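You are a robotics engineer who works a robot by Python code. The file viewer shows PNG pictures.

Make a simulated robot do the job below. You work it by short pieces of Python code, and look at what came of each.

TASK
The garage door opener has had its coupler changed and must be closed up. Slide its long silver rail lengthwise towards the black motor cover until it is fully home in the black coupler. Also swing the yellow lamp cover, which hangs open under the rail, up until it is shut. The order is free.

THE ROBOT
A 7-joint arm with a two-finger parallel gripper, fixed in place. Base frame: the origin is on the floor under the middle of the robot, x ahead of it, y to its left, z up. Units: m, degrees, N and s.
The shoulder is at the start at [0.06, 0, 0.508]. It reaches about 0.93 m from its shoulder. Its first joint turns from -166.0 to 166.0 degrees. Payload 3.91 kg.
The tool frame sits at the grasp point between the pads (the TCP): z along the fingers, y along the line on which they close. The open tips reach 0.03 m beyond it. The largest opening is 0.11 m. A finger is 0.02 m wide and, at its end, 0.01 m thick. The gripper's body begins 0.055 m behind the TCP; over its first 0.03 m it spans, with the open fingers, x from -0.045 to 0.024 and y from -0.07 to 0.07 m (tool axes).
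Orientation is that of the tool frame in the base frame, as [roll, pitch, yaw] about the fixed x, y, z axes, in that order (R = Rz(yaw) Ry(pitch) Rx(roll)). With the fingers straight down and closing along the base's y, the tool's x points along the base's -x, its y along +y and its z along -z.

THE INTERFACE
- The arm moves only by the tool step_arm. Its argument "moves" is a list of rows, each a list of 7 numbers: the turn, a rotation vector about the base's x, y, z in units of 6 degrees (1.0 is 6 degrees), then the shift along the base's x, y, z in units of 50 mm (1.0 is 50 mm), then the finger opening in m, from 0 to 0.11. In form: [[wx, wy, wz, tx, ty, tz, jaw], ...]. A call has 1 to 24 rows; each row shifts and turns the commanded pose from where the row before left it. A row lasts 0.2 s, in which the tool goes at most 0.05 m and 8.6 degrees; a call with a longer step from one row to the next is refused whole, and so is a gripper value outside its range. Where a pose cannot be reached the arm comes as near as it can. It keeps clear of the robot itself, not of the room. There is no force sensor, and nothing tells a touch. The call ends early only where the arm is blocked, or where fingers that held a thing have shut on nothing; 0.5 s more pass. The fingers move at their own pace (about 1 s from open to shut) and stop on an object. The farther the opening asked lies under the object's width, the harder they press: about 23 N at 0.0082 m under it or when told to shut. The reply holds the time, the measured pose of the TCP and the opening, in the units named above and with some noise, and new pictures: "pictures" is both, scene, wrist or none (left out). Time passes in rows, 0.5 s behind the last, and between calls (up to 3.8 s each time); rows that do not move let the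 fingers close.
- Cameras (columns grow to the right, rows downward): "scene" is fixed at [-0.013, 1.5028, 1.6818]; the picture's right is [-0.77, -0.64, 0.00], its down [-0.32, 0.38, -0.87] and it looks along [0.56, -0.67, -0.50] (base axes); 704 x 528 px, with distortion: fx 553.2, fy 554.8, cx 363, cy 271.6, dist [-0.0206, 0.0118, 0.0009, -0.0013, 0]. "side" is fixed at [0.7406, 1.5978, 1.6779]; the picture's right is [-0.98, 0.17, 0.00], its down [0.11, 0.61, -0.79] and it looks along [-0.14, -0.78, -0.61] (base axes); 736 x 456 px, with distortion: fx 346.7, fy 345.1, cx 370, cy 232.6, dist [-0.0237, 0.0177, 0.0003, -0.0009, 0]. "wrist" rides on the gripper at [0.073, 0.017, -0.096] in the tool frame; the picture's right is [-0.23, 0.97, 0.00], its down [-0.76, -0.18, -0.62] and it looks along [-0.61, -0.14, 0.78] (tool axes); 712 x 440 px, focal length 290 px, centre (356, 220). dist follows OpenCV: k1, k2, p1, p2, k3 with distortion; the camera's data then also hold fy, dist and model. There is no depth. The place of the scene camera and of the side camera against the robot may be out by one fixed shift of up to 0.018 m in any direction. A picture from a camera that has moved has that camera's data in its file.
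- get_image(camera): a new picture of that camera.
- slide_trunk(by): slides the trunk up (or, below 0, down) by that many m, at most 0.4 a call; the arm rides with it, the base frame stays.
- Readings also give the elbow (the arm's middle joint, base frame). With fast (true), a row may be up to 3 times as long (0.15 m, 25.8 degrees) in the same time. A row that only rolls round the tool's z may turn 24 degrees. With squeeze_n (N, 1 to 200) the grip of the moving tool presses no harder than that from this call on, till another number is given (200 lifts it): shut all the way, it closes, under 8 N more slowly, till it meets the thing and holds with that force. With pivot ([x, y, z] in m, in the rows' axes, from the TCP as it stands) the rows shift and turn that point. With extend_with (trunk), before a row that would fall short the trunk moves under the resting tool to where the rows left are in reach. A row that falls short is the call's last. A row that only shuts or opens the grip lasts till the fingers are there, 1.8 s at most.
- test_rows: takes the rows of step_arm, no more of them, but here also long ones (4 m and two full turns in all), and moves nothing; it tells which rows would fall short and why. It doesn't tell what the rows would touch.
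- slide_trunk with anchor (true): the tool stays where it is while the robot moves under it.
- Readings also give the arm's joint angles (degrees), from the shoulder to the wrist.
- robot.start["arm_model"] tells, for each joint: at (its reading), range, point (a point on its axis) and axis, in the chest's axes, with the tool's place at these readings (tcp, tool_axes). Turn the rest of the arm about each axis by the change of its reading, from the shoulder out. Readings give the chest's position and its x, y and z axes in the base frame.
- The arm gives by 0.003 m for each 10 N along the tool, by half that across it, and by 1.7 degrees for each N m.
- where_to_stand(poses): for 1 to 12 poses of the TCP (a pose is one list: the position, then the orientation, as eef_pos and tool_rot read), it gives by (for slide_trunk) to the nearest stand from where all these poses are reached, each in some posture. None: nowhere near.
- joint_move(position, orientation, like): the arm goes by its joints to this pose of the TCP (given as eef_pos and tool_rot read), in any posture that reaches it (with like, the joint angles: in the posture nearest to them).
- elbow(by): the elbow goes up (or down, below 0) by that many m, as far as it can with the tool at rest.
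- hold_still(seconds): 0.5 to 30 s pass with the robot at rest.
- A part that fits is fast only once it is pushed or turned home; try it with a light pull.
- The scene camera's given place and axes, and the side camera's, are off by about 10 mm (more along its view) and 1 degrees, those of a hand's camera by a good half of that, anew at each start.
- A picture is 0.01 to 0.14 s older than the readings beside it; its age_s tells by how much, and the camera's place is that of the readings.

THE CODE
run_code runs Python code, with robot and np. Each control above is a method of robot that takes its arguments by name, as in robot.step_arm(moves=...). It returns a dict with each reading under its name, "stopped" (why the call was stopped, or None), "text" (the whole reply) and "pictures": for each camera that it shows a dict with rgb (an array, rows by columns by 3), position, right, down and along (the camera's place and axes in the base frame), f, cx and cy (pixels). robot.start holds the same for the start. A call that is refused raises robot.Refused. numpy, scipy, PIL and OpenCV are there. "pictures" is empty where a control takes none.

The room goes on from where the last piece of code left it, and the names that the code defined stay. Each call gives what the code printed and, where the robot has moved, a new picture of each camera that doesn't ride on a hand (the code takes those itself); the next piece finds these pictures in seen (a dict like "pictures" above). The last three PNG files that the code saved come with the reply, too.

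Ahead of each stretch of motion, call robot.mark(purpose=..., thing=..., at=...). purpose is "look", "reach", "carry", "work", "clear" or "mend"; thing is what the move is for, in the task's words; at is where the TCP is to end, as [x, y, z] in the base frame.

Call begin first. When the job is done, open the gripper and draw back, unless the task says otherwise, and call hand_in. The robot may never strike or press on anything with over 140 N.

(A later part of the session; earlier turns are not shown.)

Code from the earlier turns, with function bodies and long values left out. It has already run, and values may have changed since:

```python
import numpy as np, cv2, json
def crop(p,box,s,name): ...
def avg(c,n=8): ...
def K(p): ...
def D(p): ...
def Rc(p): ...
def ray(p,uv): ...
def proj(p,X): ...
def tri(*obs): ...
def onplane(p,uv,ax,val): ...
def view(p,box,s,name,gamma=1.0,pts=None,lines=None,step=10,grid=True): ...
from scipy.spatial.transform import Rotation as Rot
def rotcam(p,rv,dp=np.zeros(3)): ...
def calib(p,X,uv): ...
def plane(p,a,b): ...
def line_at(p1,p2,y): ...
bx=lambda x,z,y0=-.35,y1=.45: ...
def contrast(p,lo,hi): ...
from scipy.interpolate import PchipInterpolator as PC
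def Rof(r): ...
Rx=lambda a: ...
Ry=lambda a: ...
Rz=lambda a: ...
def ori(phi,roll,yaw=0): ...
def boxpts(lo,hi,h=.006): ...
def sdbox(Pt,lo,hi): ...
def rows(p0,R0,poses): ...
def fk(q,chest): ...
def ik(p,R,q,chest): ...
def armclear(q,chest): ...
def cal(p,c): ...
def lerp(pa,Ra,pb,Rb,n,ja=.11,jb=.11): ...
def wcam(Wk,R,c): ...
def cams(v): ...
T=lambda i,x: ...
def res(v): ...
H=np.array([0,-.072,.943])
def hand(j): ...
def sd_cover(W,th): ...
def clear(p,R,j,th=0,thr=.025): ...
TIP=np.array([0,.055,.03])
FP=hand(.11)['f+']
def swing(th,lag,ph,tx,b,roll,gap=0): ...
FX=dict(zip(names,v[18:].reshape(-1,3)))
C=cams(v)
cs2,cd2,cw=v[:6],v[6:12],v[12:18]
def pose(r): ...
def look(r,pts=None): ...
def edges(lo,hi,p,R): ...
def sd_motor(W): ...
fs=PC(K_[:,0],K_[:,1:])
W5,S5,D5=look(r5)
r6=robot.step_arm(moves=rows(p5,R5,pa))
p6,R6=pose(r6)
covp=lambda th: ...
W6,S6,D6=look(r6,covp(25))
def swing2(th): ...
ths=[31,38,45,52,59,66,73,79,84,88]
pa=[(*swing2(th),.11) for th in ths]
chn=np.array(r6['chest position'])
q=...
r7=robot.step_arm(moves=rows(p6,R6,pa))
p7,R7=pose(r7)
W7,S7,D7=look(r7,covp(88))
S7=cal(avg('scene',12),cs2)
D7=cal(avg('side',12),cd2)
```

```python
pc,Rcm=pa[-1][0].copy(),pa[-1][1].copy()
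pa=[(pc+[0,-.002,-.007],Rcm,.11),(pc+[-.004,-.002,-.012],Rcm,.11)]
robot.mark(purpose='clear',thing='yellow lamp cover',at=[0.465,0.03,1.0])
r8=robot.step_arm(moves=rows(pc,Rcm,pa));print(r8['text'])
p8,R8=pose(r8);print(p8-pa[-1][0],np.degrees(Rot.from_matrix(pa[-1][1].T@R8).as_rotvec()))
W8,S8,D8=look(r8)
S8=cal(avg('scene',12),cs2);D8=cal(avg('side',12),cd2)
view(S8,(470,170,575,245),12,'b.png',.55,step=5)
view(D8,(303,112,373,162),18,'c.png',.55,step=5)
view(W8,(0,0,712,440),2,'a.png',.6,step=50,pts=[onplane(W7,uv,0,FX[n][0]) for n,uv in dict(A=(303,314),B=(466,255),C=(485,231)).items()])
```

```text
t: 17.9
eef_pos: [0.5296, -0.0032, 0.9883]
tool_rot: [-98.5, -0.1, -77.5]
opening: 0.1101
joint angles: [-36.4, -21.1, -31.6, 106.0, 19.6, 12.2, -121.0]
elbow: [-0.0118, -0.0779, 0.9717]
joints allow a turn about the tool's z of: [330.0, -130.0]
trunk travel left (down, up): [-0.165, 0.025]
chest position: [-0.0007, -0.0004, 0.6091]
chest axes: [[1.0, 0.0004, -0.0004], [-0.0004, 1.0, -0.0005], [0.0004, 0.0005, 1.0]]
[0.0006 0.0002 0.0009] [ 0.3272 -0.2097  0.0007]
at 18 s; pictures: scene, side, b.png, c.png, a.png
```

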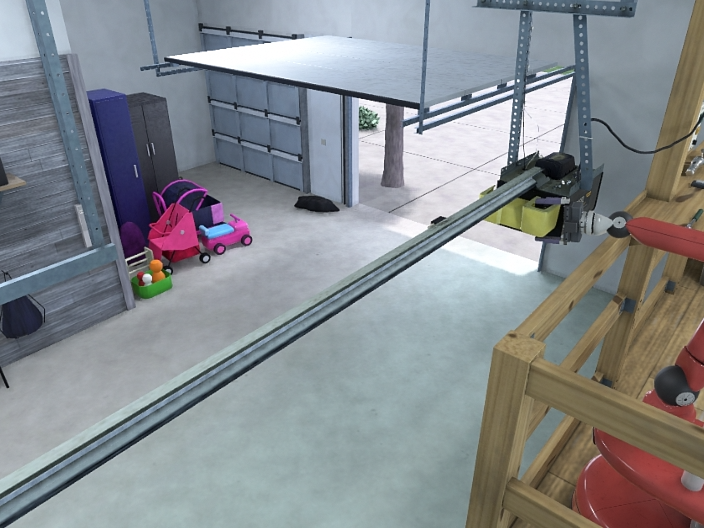

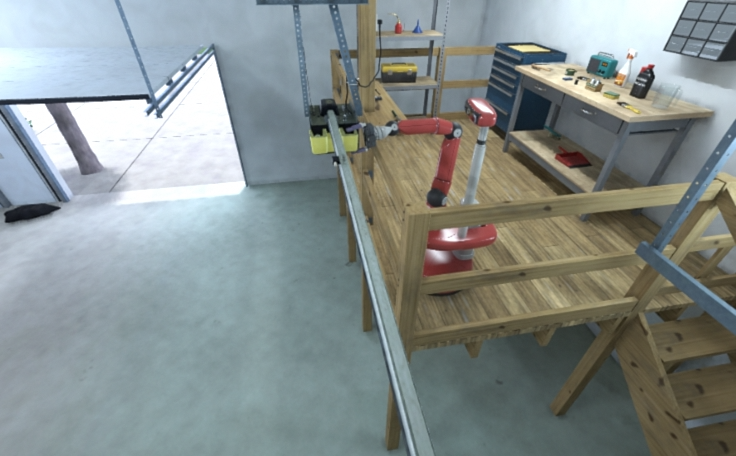

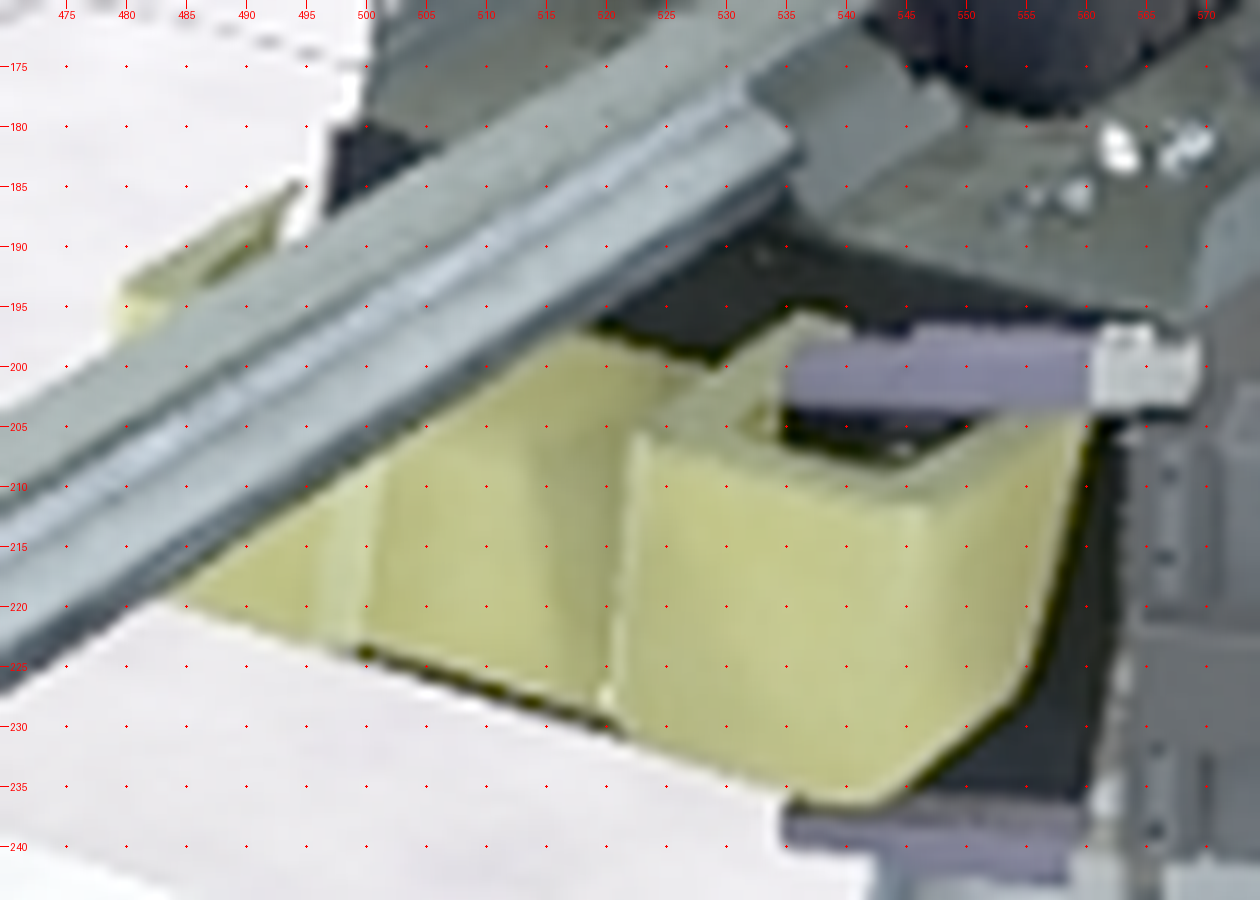

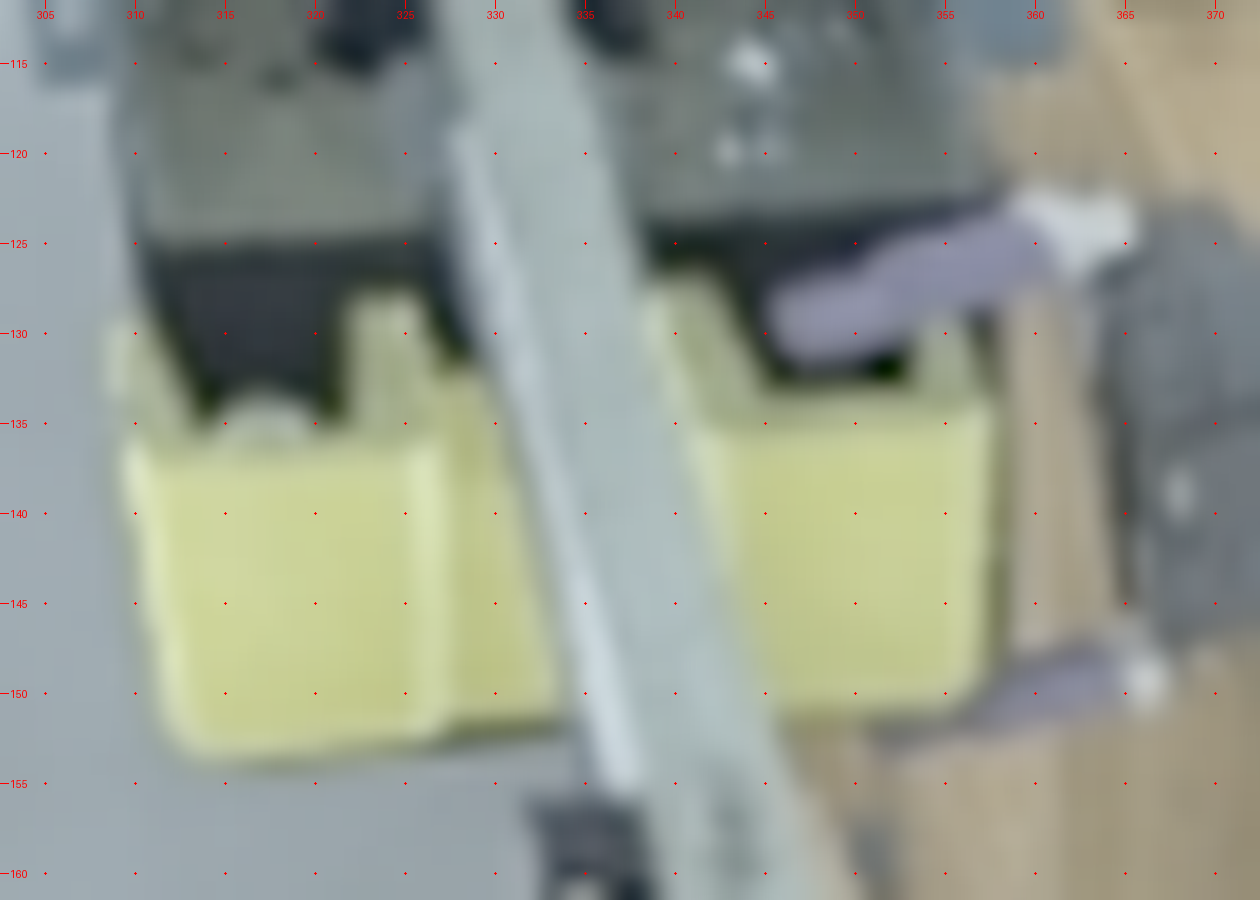

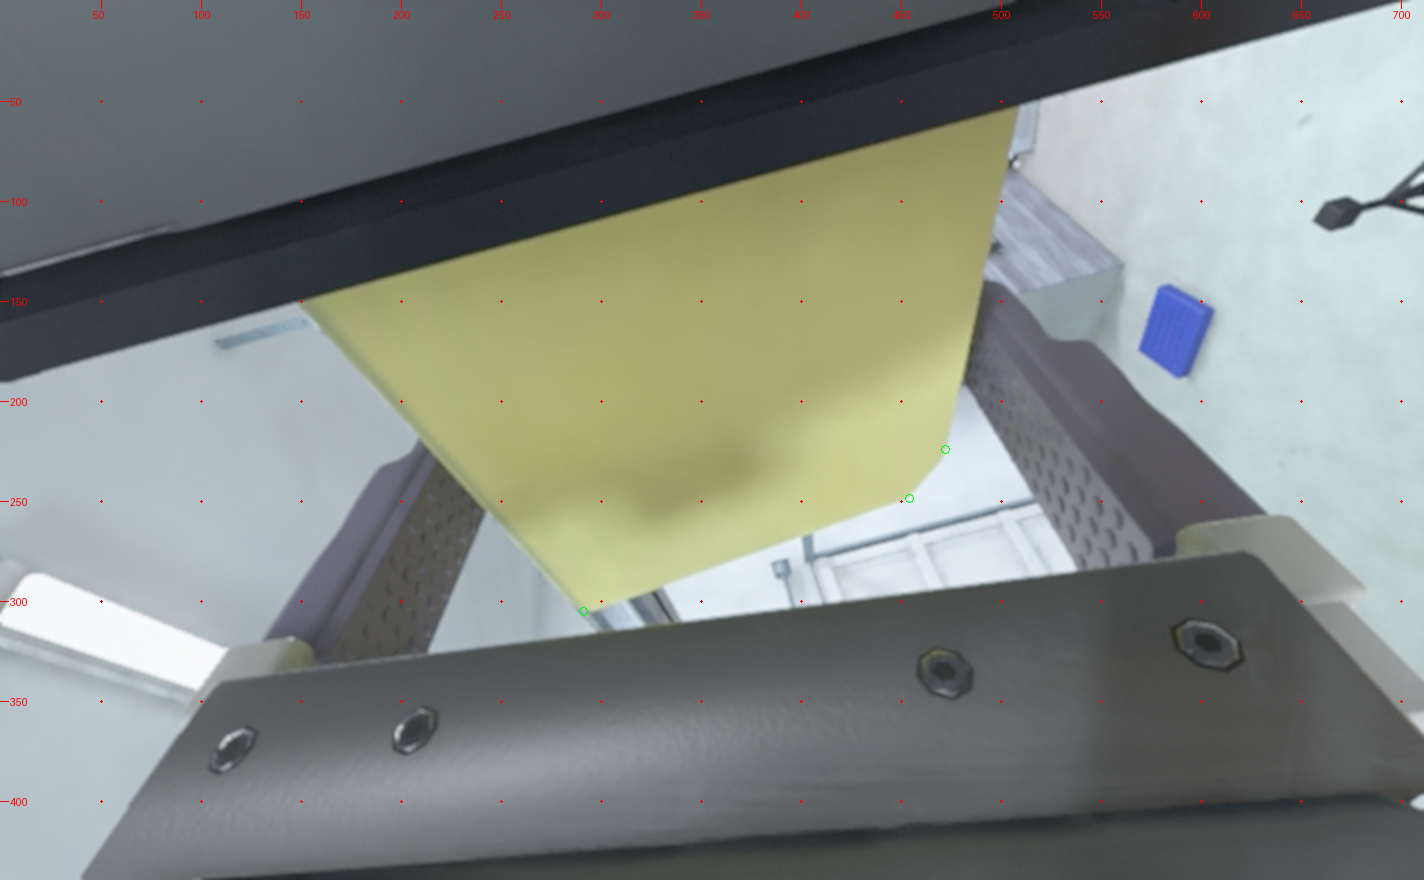

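```python
print('rim corner',tri((S8,(535.8,195.5)),(D8,(338.5,127))),tri((S8,(494.3,184.5)),(D8,(309,129))))
print('box front',tri((S8,(567.5,197)),(D8,(357.5,122.5))),tri((S8,(497.5,180)),(D8,(310.5,125))))
Sx,Dx=C['s'],C['d']
s_far=plane(Sx,(10,473),(470,203.5)); s_near=plane(Sx,(10,487.2),(470,210.7)); s_bot=plane(Sx,(10,523.5),(470,227.4))
d_near=plane(Dx,(340.3,135),(432.6,450)); d_far=plane(Dx,(334,135),(417,450))
for y in [-.1,.23,.6]: print(y,line_at(s_far,d_far,y),line_at(s_near,d_near,y))
for x in [.595,.6,.605,.61]: print('bottom silhouette',line_at(s_bot,(np.array([1,0,0]),x),.23))
def sd_cover(W,th): return sdbox(W,[.516,-.07,.944],[.745,.03,1.031])
pc,Rcm=pa[-1][0].copy(),pa[-1][1].copy()
# row, x,y,z, down, yaw
kk=np.array([[0,*pc,9,12.3],[3,.468,-.004,.996,9,3],[6,.478,.085,1.03,7,3],[10,.535,.215,1.07,1,0],[11,.555,.23,1.072,0,0]])
f=PC(kk[:,0],kk[:,1:]);pb=[]
for i in range(1,12):
    k=f(i);pb.append((k[:3],ori(k[3],-90,k[4]),.11))
q=np.array(r8['joint angles'])
for (p,R,j),r in zip(pb,rows(pc,Rcm,pb)):
    q,e_=ik(p,R,q,chn);print(p,round(np.linalg.norm(r[:3])*6,1),round(np.linalg.norm(r[3:6])*.05,3),q.round(0),armclear(q,chn),clear(p,R,j,0,.025))
print(robot.test_rows(moves=rows(pc,Rcm,pb+[([.622,.23,1.072],ori(0,-90),.11),([.622,.13,1.072],ori(0,-90),.11)]))['text'])
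```

```text
rim corner (array([ 0.5974, -0.0737,  1.0281]), [0.0013, 0.0013]) (array([ 0.7421, -0.0761,  1.0262]), [0.0012, 0.0012])
box front (array([ 0.5016, -0.0786,  1.0456]), [0.0007, 0.0007]) (array([ 0.7328, -0.0759,  1.0449]), [0.0021, 0.0021])
-0.1 [ 0.6426 -0.1     1.0957] [ 0.616  -0.1     1.0974]
0.23 [0.6402 0.23   1.0986] [0.6145 0.23   1.1   ]
0.6 [0.6376 0.6    1.102 ] [0.6129 0.6    1.1029]
bottom silhouette [0.595  0.23   1.0685]
bottom silhouette [0.6    0.23   1.0635]
bottom silhouette [0.605  0.23   1.0584]
bottom silhouette [0.61   0.23   1.0534]
[ 0.4985 -0.0044  0.9893] 4.5 0.03 [ -18.  -23.  -16.  110.   15.   13. -112.] 0.09 {'f+/cover': 0.013, 'f-/cover': 0.008}
[ 0.4766 -0.0042  0.9921] 3.4 0.022 [  -7.  -26.   -7.  112.   13.   14. -106.] 0.104 {'f+/cover': 0.021, 'f-/cover': 0.011}
[ 0.468 -0.004  0.996] 1.4 0.009 [  -3.  -27.   -4.  112.   12.   15. -104.] 0.112 {'f-/cover': 0.017}
[0.4694 0.0123 1.0043] 0.3 0.018 [   0.  -26.    0.  110.   11.   15. -101.] 0.117 {'f+/cover': 0.025, 'f-/cover': 0.025}
[0.4731 0.0482 1.0174] 0.8 0.038 [  8. -26.  10. 108.  10.  16. -95.] 0.124 {'f+/cover': 0.022}
[0.478 0.085 1.03 ] 0.9 0.039 [ 17. -25.  20. 105.   8.  16. -89.] 0.13 {}
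[0.4866 0.1191 1.0417] 1.3 0.037 [ 27. -25.  31. 101.   7.  17. -84.] 0.134 {}
[0.5005 0.1559 1.0539] 1.9 0.041 [ 39. -26.  44.  96.   5.  17. -77.] 0.135 {}
[0.5174 0.1897 1.0641] 2.0 0.039 [ 52. -27.  55.  91.   5.  18. -73.] 0.134 {}
[0.535 0.215 1.07 ] 1.5 0.031 [ 62. -29.  63.  86.   6.  18. -70.] 0.13 {}
[0.555 0.23  1.072] 1.0 0.025 [ 69. -29.  70.  82.   6.  18. -68.] 0.122 {}
every row is in reach
at 18 s; pictures: scene, side
```

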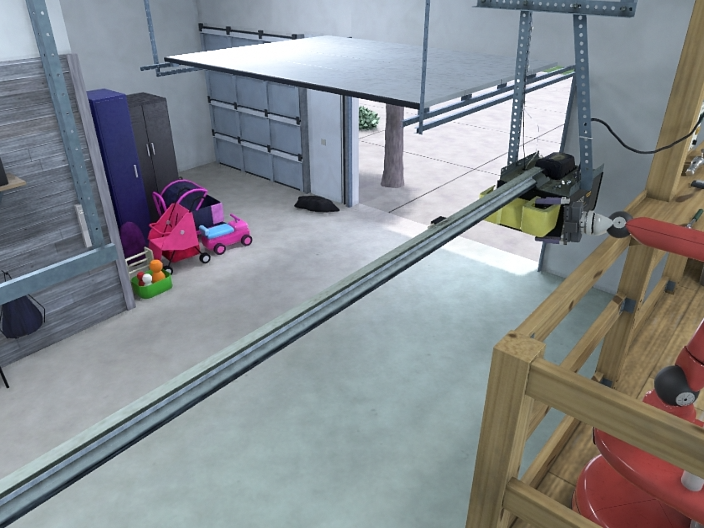

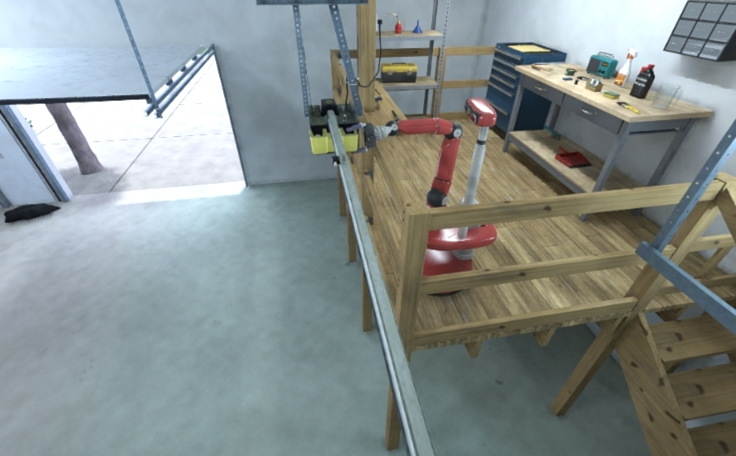

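```python
robot.mark(purpose='clear',thing='yellow lamp cover',at=[float(x) for x in pb[2][0]])
r9=robot.step_arm(moves=rows(pc,Rcm,pb[:3]));print(r9['text'])
pc,Rcm=pb[2][0].copy(),pb[2][1].copy()
W9,S9,D9=look(r9)
```

```text
t: 19.0
eef_pos: [0.4658, -0.0034, 0.9958]
tool_rot: [-98.7, -0.1, -86.8]
opening: 0.1101
joint angles: [-4.1, -27.0, -4.6, 112.0, 11.8, 14.0, -104.0]
elbow: [-0.0759, -0.0136, 0.9593]
joints allow a turn about the tool's z of: [120.0, -140.0]
trunk travel left (down, up): [-0.165, 0.025]
chest position: [-0.0011, -0.0002, 0.609]
chest axes: [[1.0, 0.0, 0.0002], [0.0, 1.0, -0.001], [-0.0002, 0.001, 1.0]]
at 19 s; pictures: scene, side, a.png, b.png, c.png
```

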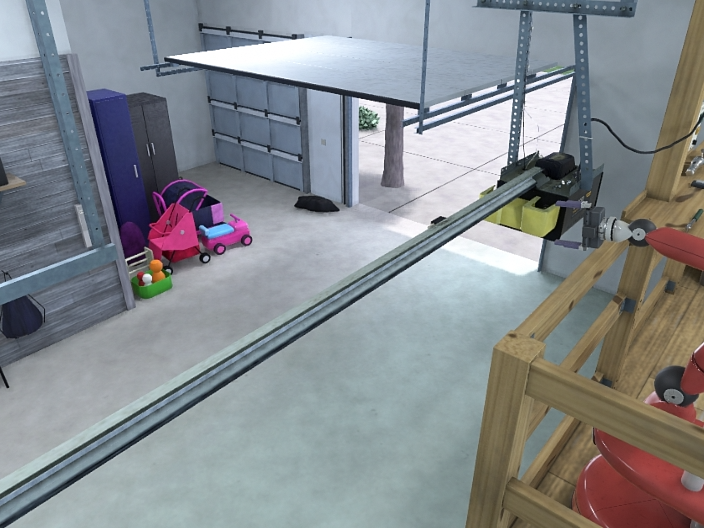

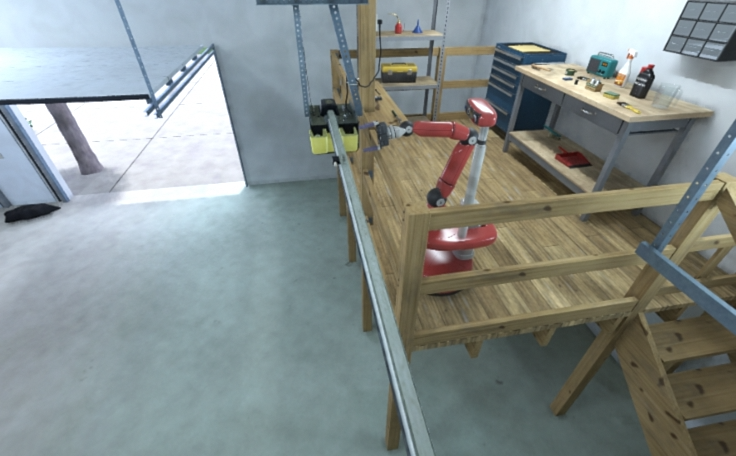

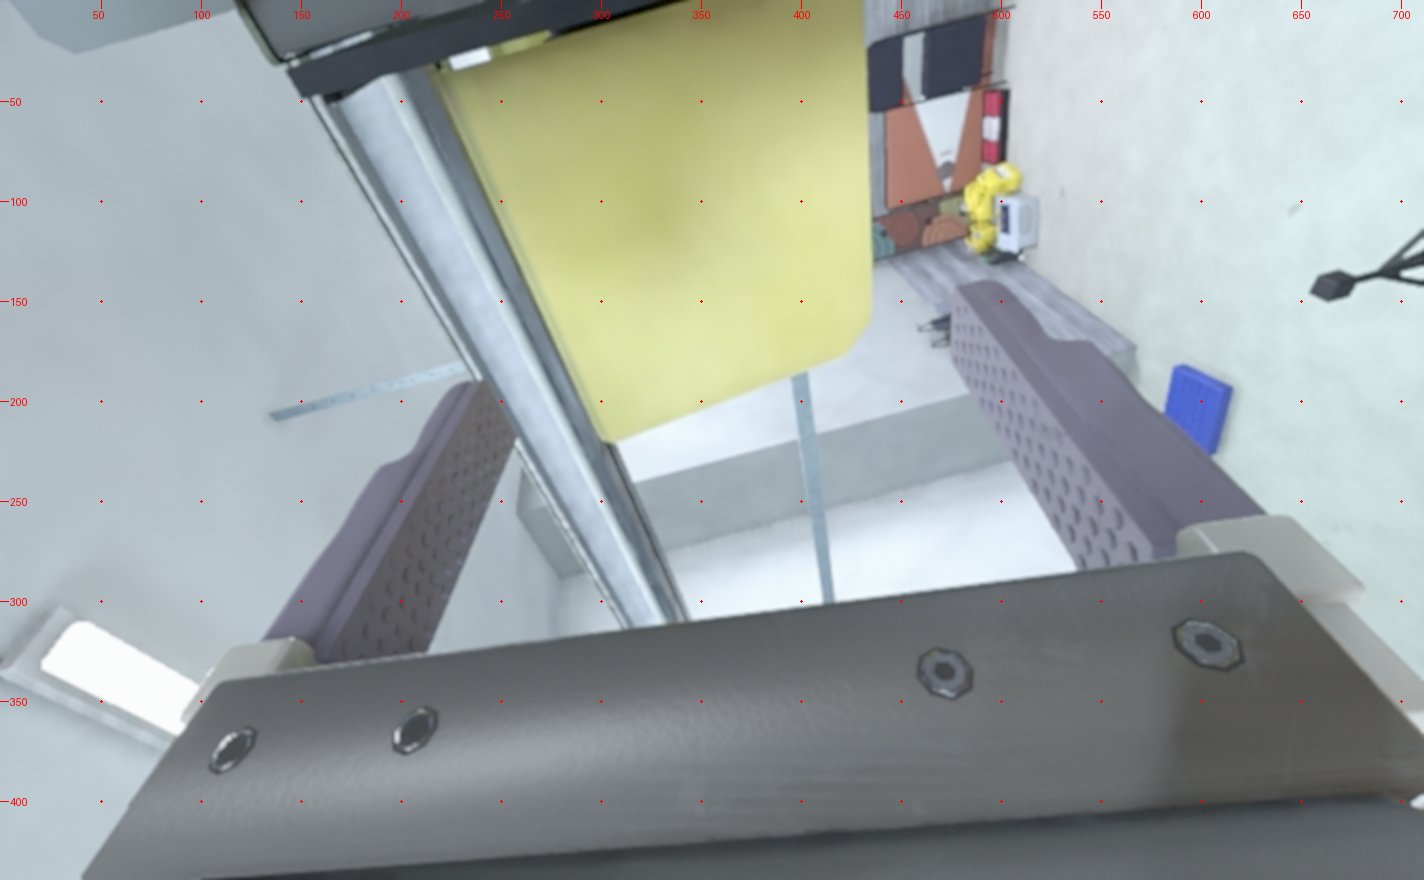

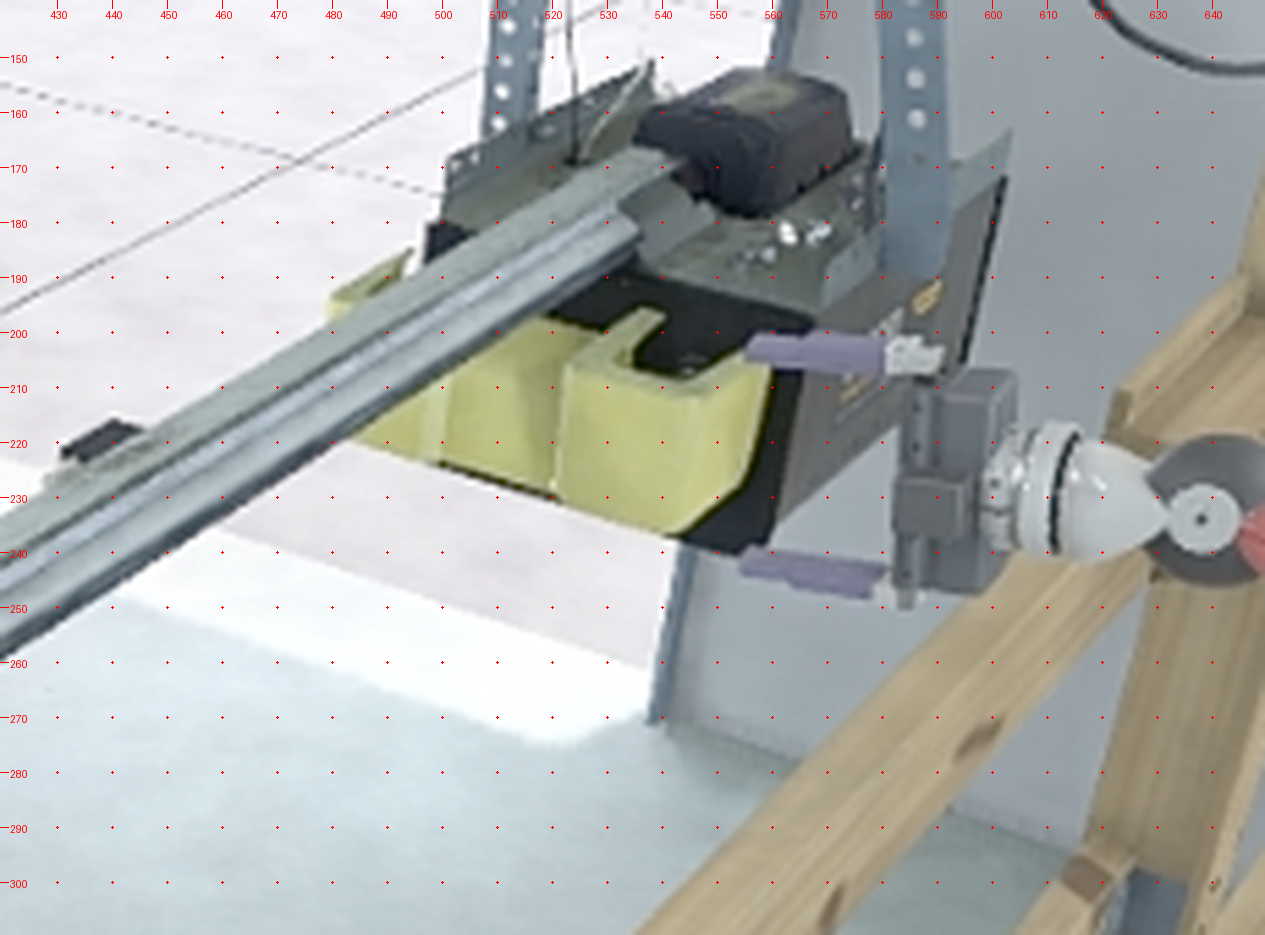

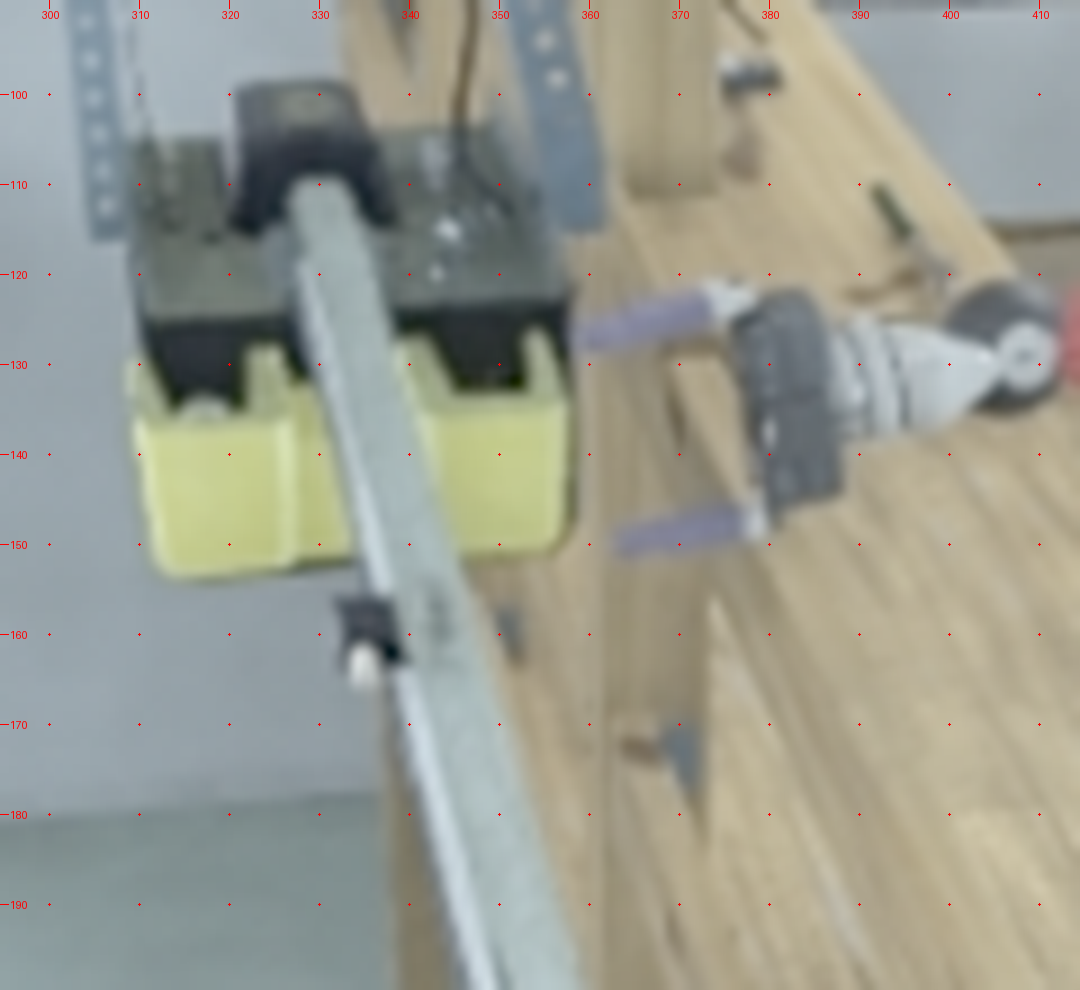

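```python
W9=wcam(avg('wrist',8),Rof(r9),cw)
view(W9,(130,0,380,90),5.6,'a.png',.5,step=10)
view(C['w2'],(290,200,440,270),9,'b.png',1.5,step=10)
view(W5,(140,0,460,200),4,'c.png',1,step=20)
print(W9['position'])
```

```text
[ 0.3801 -0.0776  0.9955]
at 19 s; pictures: a.png, b.png, c.png
```

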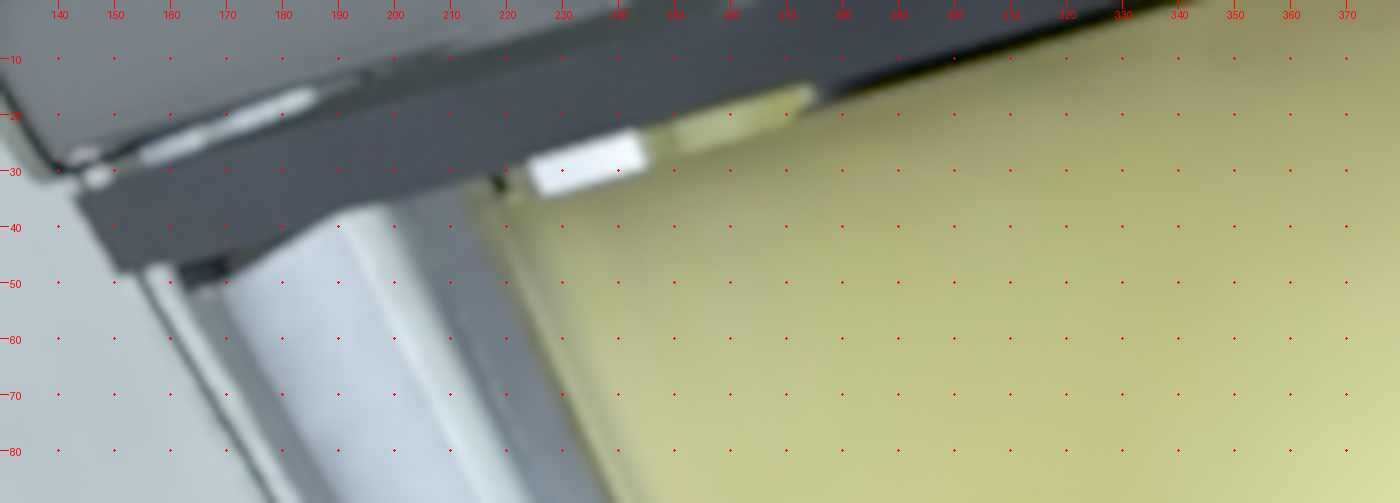

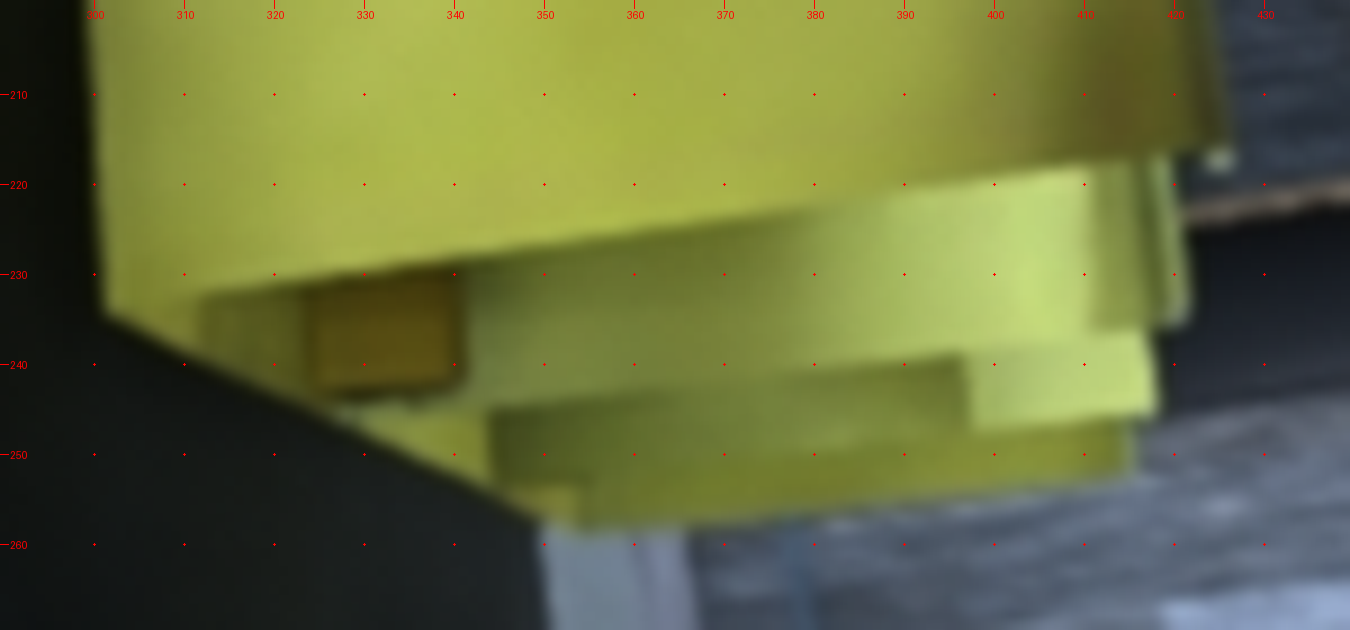

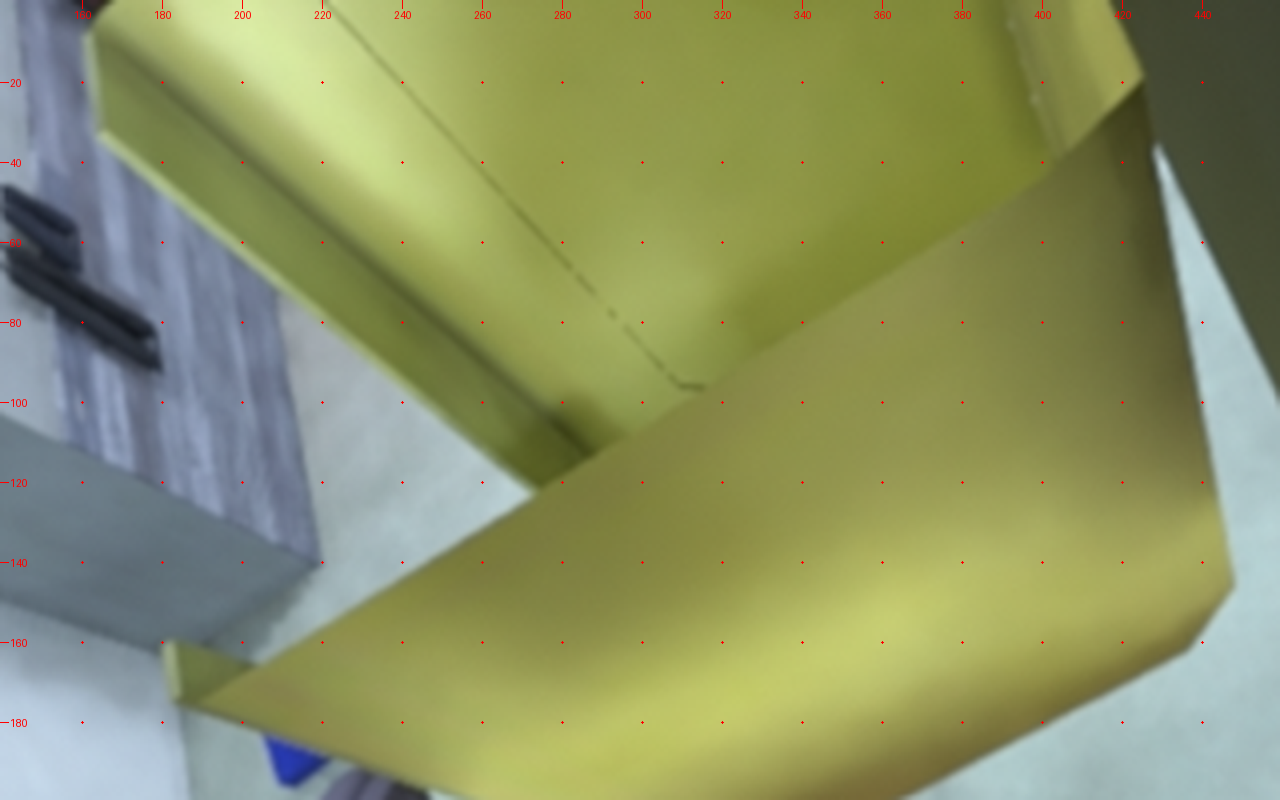

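```python
for a,b,x in [((227,27.5),(318,0.5),.499),((228,34.5),(340,0.5),.517)]:
    A,B=onplane(W9,a,0,x),onplane(W9,b,0,x);print(A,B,np.degrees(np.arctan2(*(B-A)[[2,1]])))
robot.mark(purpose='reach',thing='long silver rail',at=[0.622,0.23,1.074])
r10=robot.step_arm(moves=rows(pc,Rcm,pb[3:]));print(r10['text'])
pc,Rcm=pb[-1][0].copy(),pb[-1][1].copy()
W10,S10,D10=look(r10)
view(S10,(400,140,630,310),5.5,'b.png',.6)
```

```text
[ 0.499  -0.0705  1.0212] [ 0.499  -0.0707  0.9901] -90.34841992910086
[ 0.517  -0.0673  1.0258] [ 0.517  -0.0678  0.9812] -90.66110482417812
t: 21.8
eef_pos: [0.5552, 0.231, 1.0735]
tool_rot: [-89.9, 0.2, -90.0]
opening: 0.1101
joint angles: [58.7, -16.6, 76.2, 82.5, -46.2, 22.9, -29.1]
elbow: [0.0397, 0.1032, 0.9691]
joints allow a turn about the tool's z of: [280.0, -150.0]
trunk travel left (down, up): [-0.165, 0.025]
chest position: [-0.0003, 0.0024, 0.609]
chest axes: [[1.0, 0.0, -0.0006], [0.0, 1.0, -0.0024], [0.0006, 0.0024, 1.0]]
at 22 s; pictures: scene, side, a.png, c.png, b.png
```

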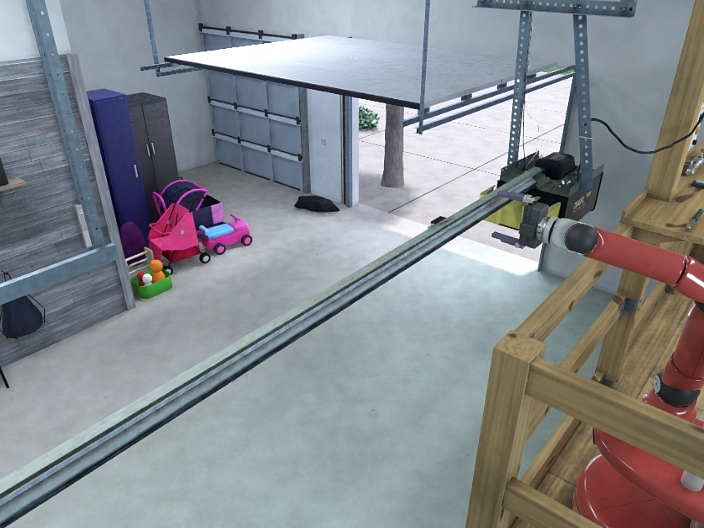

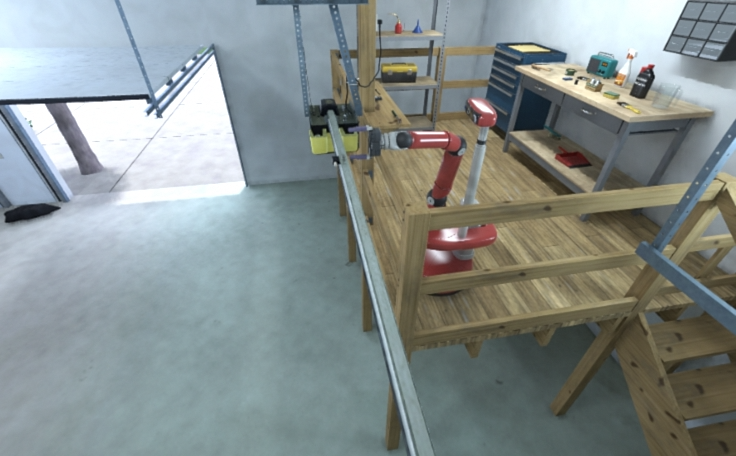

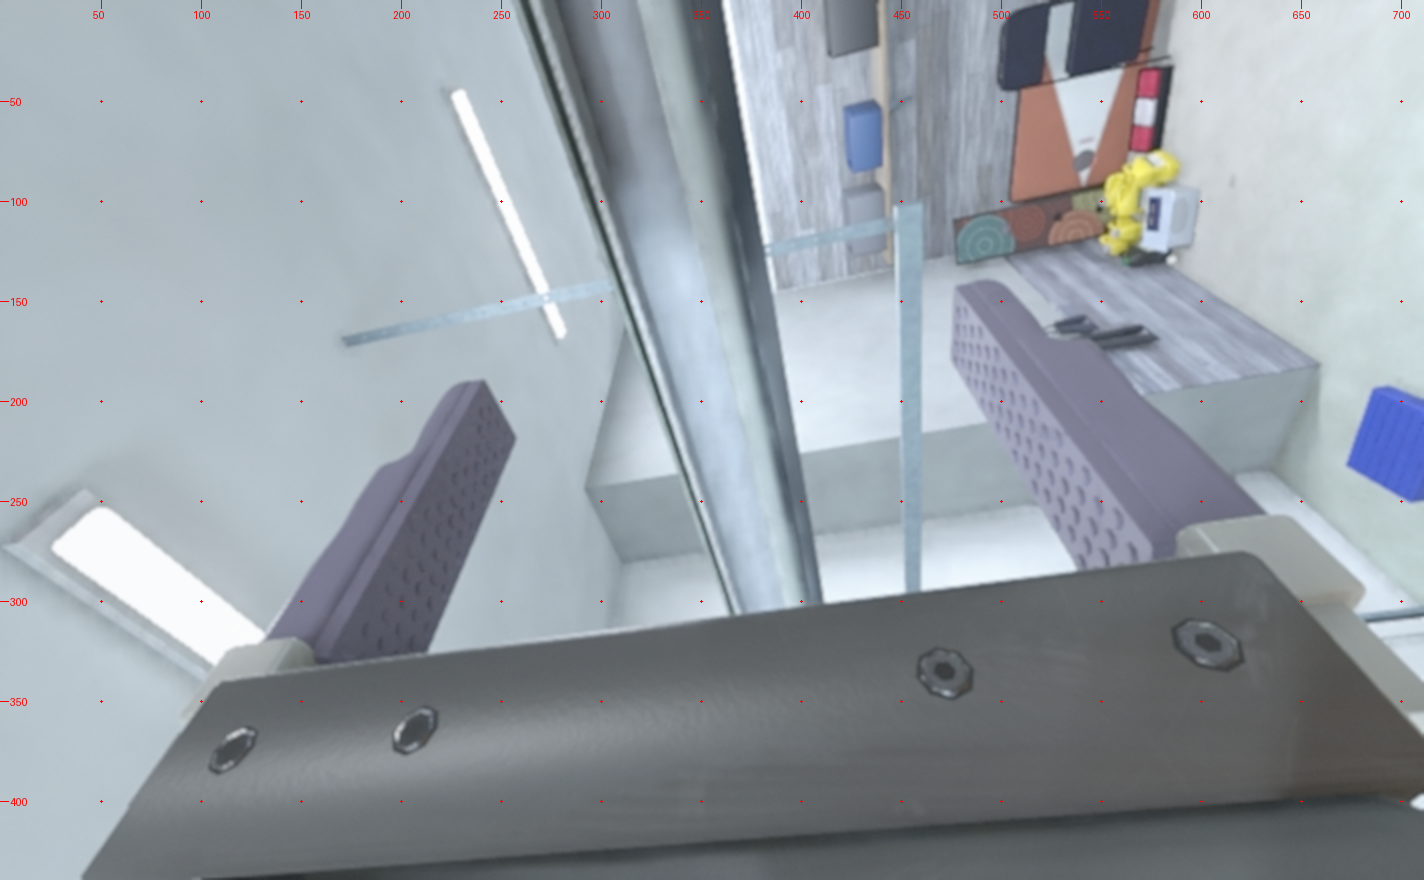

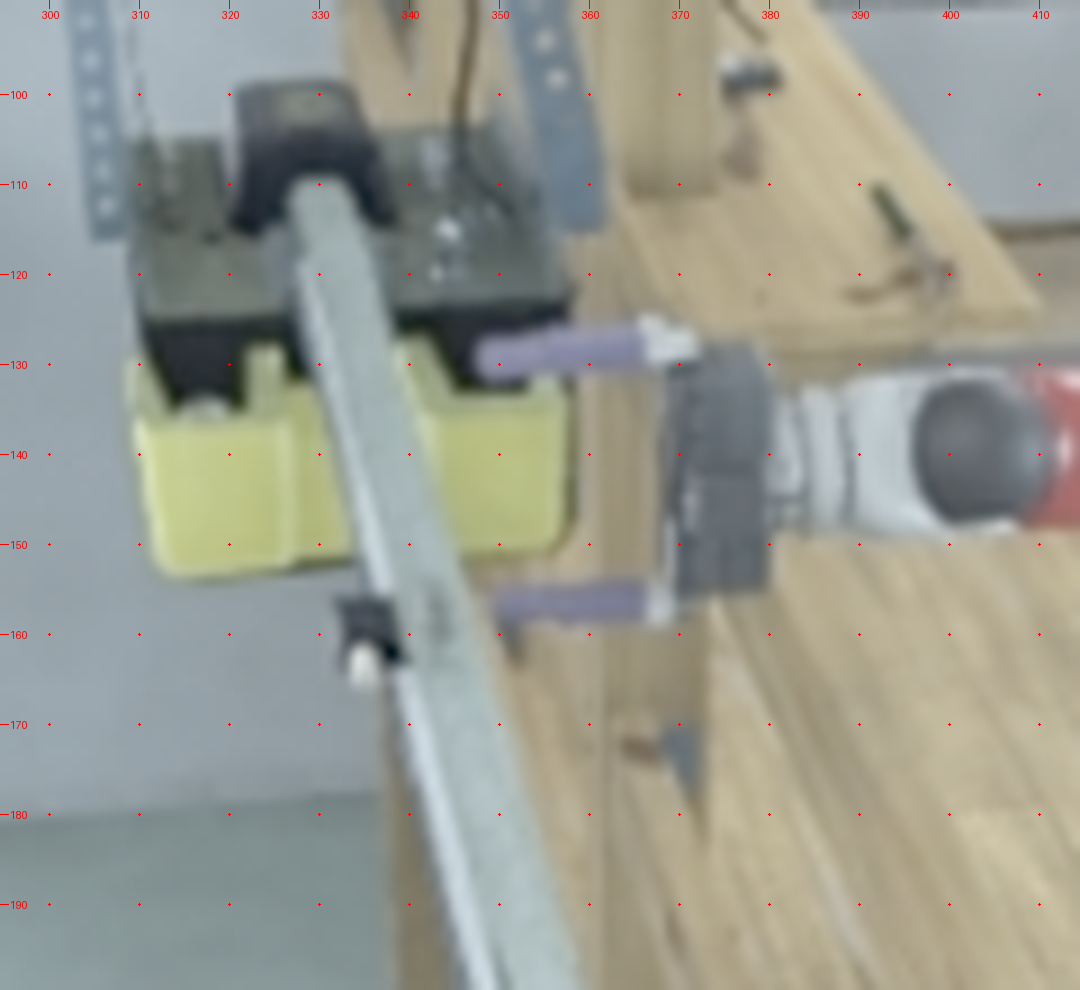

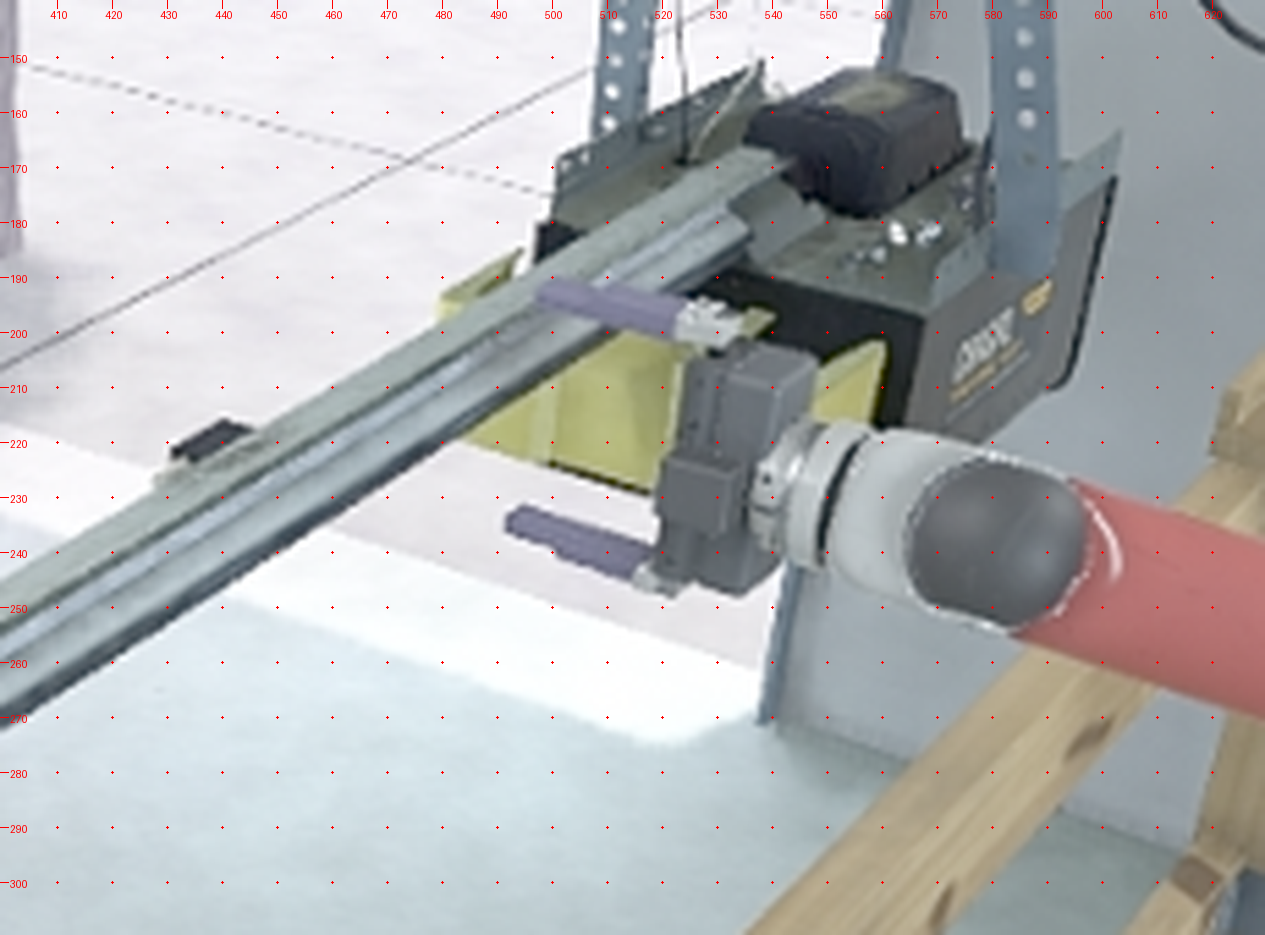

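```python
wt=plane(W10,(256.5,0),(365.5,306));wb=plane(W10,(361,0),(411,300))
wt9=plane(W9,(153.5,48),(311,313));wb9=plane(W9,(306,222),(344,309))
for y in [.1,.23,.4]:
    print('top',line_at(wt,d_near,y),line_at(wt,s_near,y),line_at(wt9,d_near,y),'bot',line_at(wb,s_bot,y),line_at(wb,wb9,y))
print(onplane(S10,(531,177),0,.612),onplane(S10,(543.5,168.5),0,.614))
print('motor cover front',tri((S10,(558,179)),(D10,(338,114.5))), onplane(S10,(547,176),2,1.04))
Sa=cal(avg('scene',16),cs2);Da=cal(avg('side',16),cd2)
view(Sa,(515,145,585,200),17,'a.png',.45,step=5)
view(Da,(310,92,350,128),28,'b.png',.5,step=5)
```

```text
top [0.6145 0.1    1.0964] [0.6171 0.1    1.0971] [0.6145 0.1    1.0962] bot [0.6094 0.1    1.0537] [0.6266 0.1    1.0536]
top [0.6135 0.23   1.0957] [0.6179 0.23   1.0968] [0.6137 0.23   1.0963] bot [0.6085 0.23   1.0549] [0.6276 0.23   1.0547]
top [0.6122 0.4    1.0947] [0.619  0.4    1.0965] [0.6126 0.4    1.0963] bot [0.6074 0.4    1.0564] [0.629  0.4    1.0562]
[ 0.612  -0.0473  1.0908] [ 0.614  -0.1419  1.0918]
motor cover front (array([ 0.5854, -0.2083,  1.0452]), [0.0001, 0.0001]) [ 0.6294 -0.225   1.04  ]
at 22 s; pictures: a.png, b.png
```

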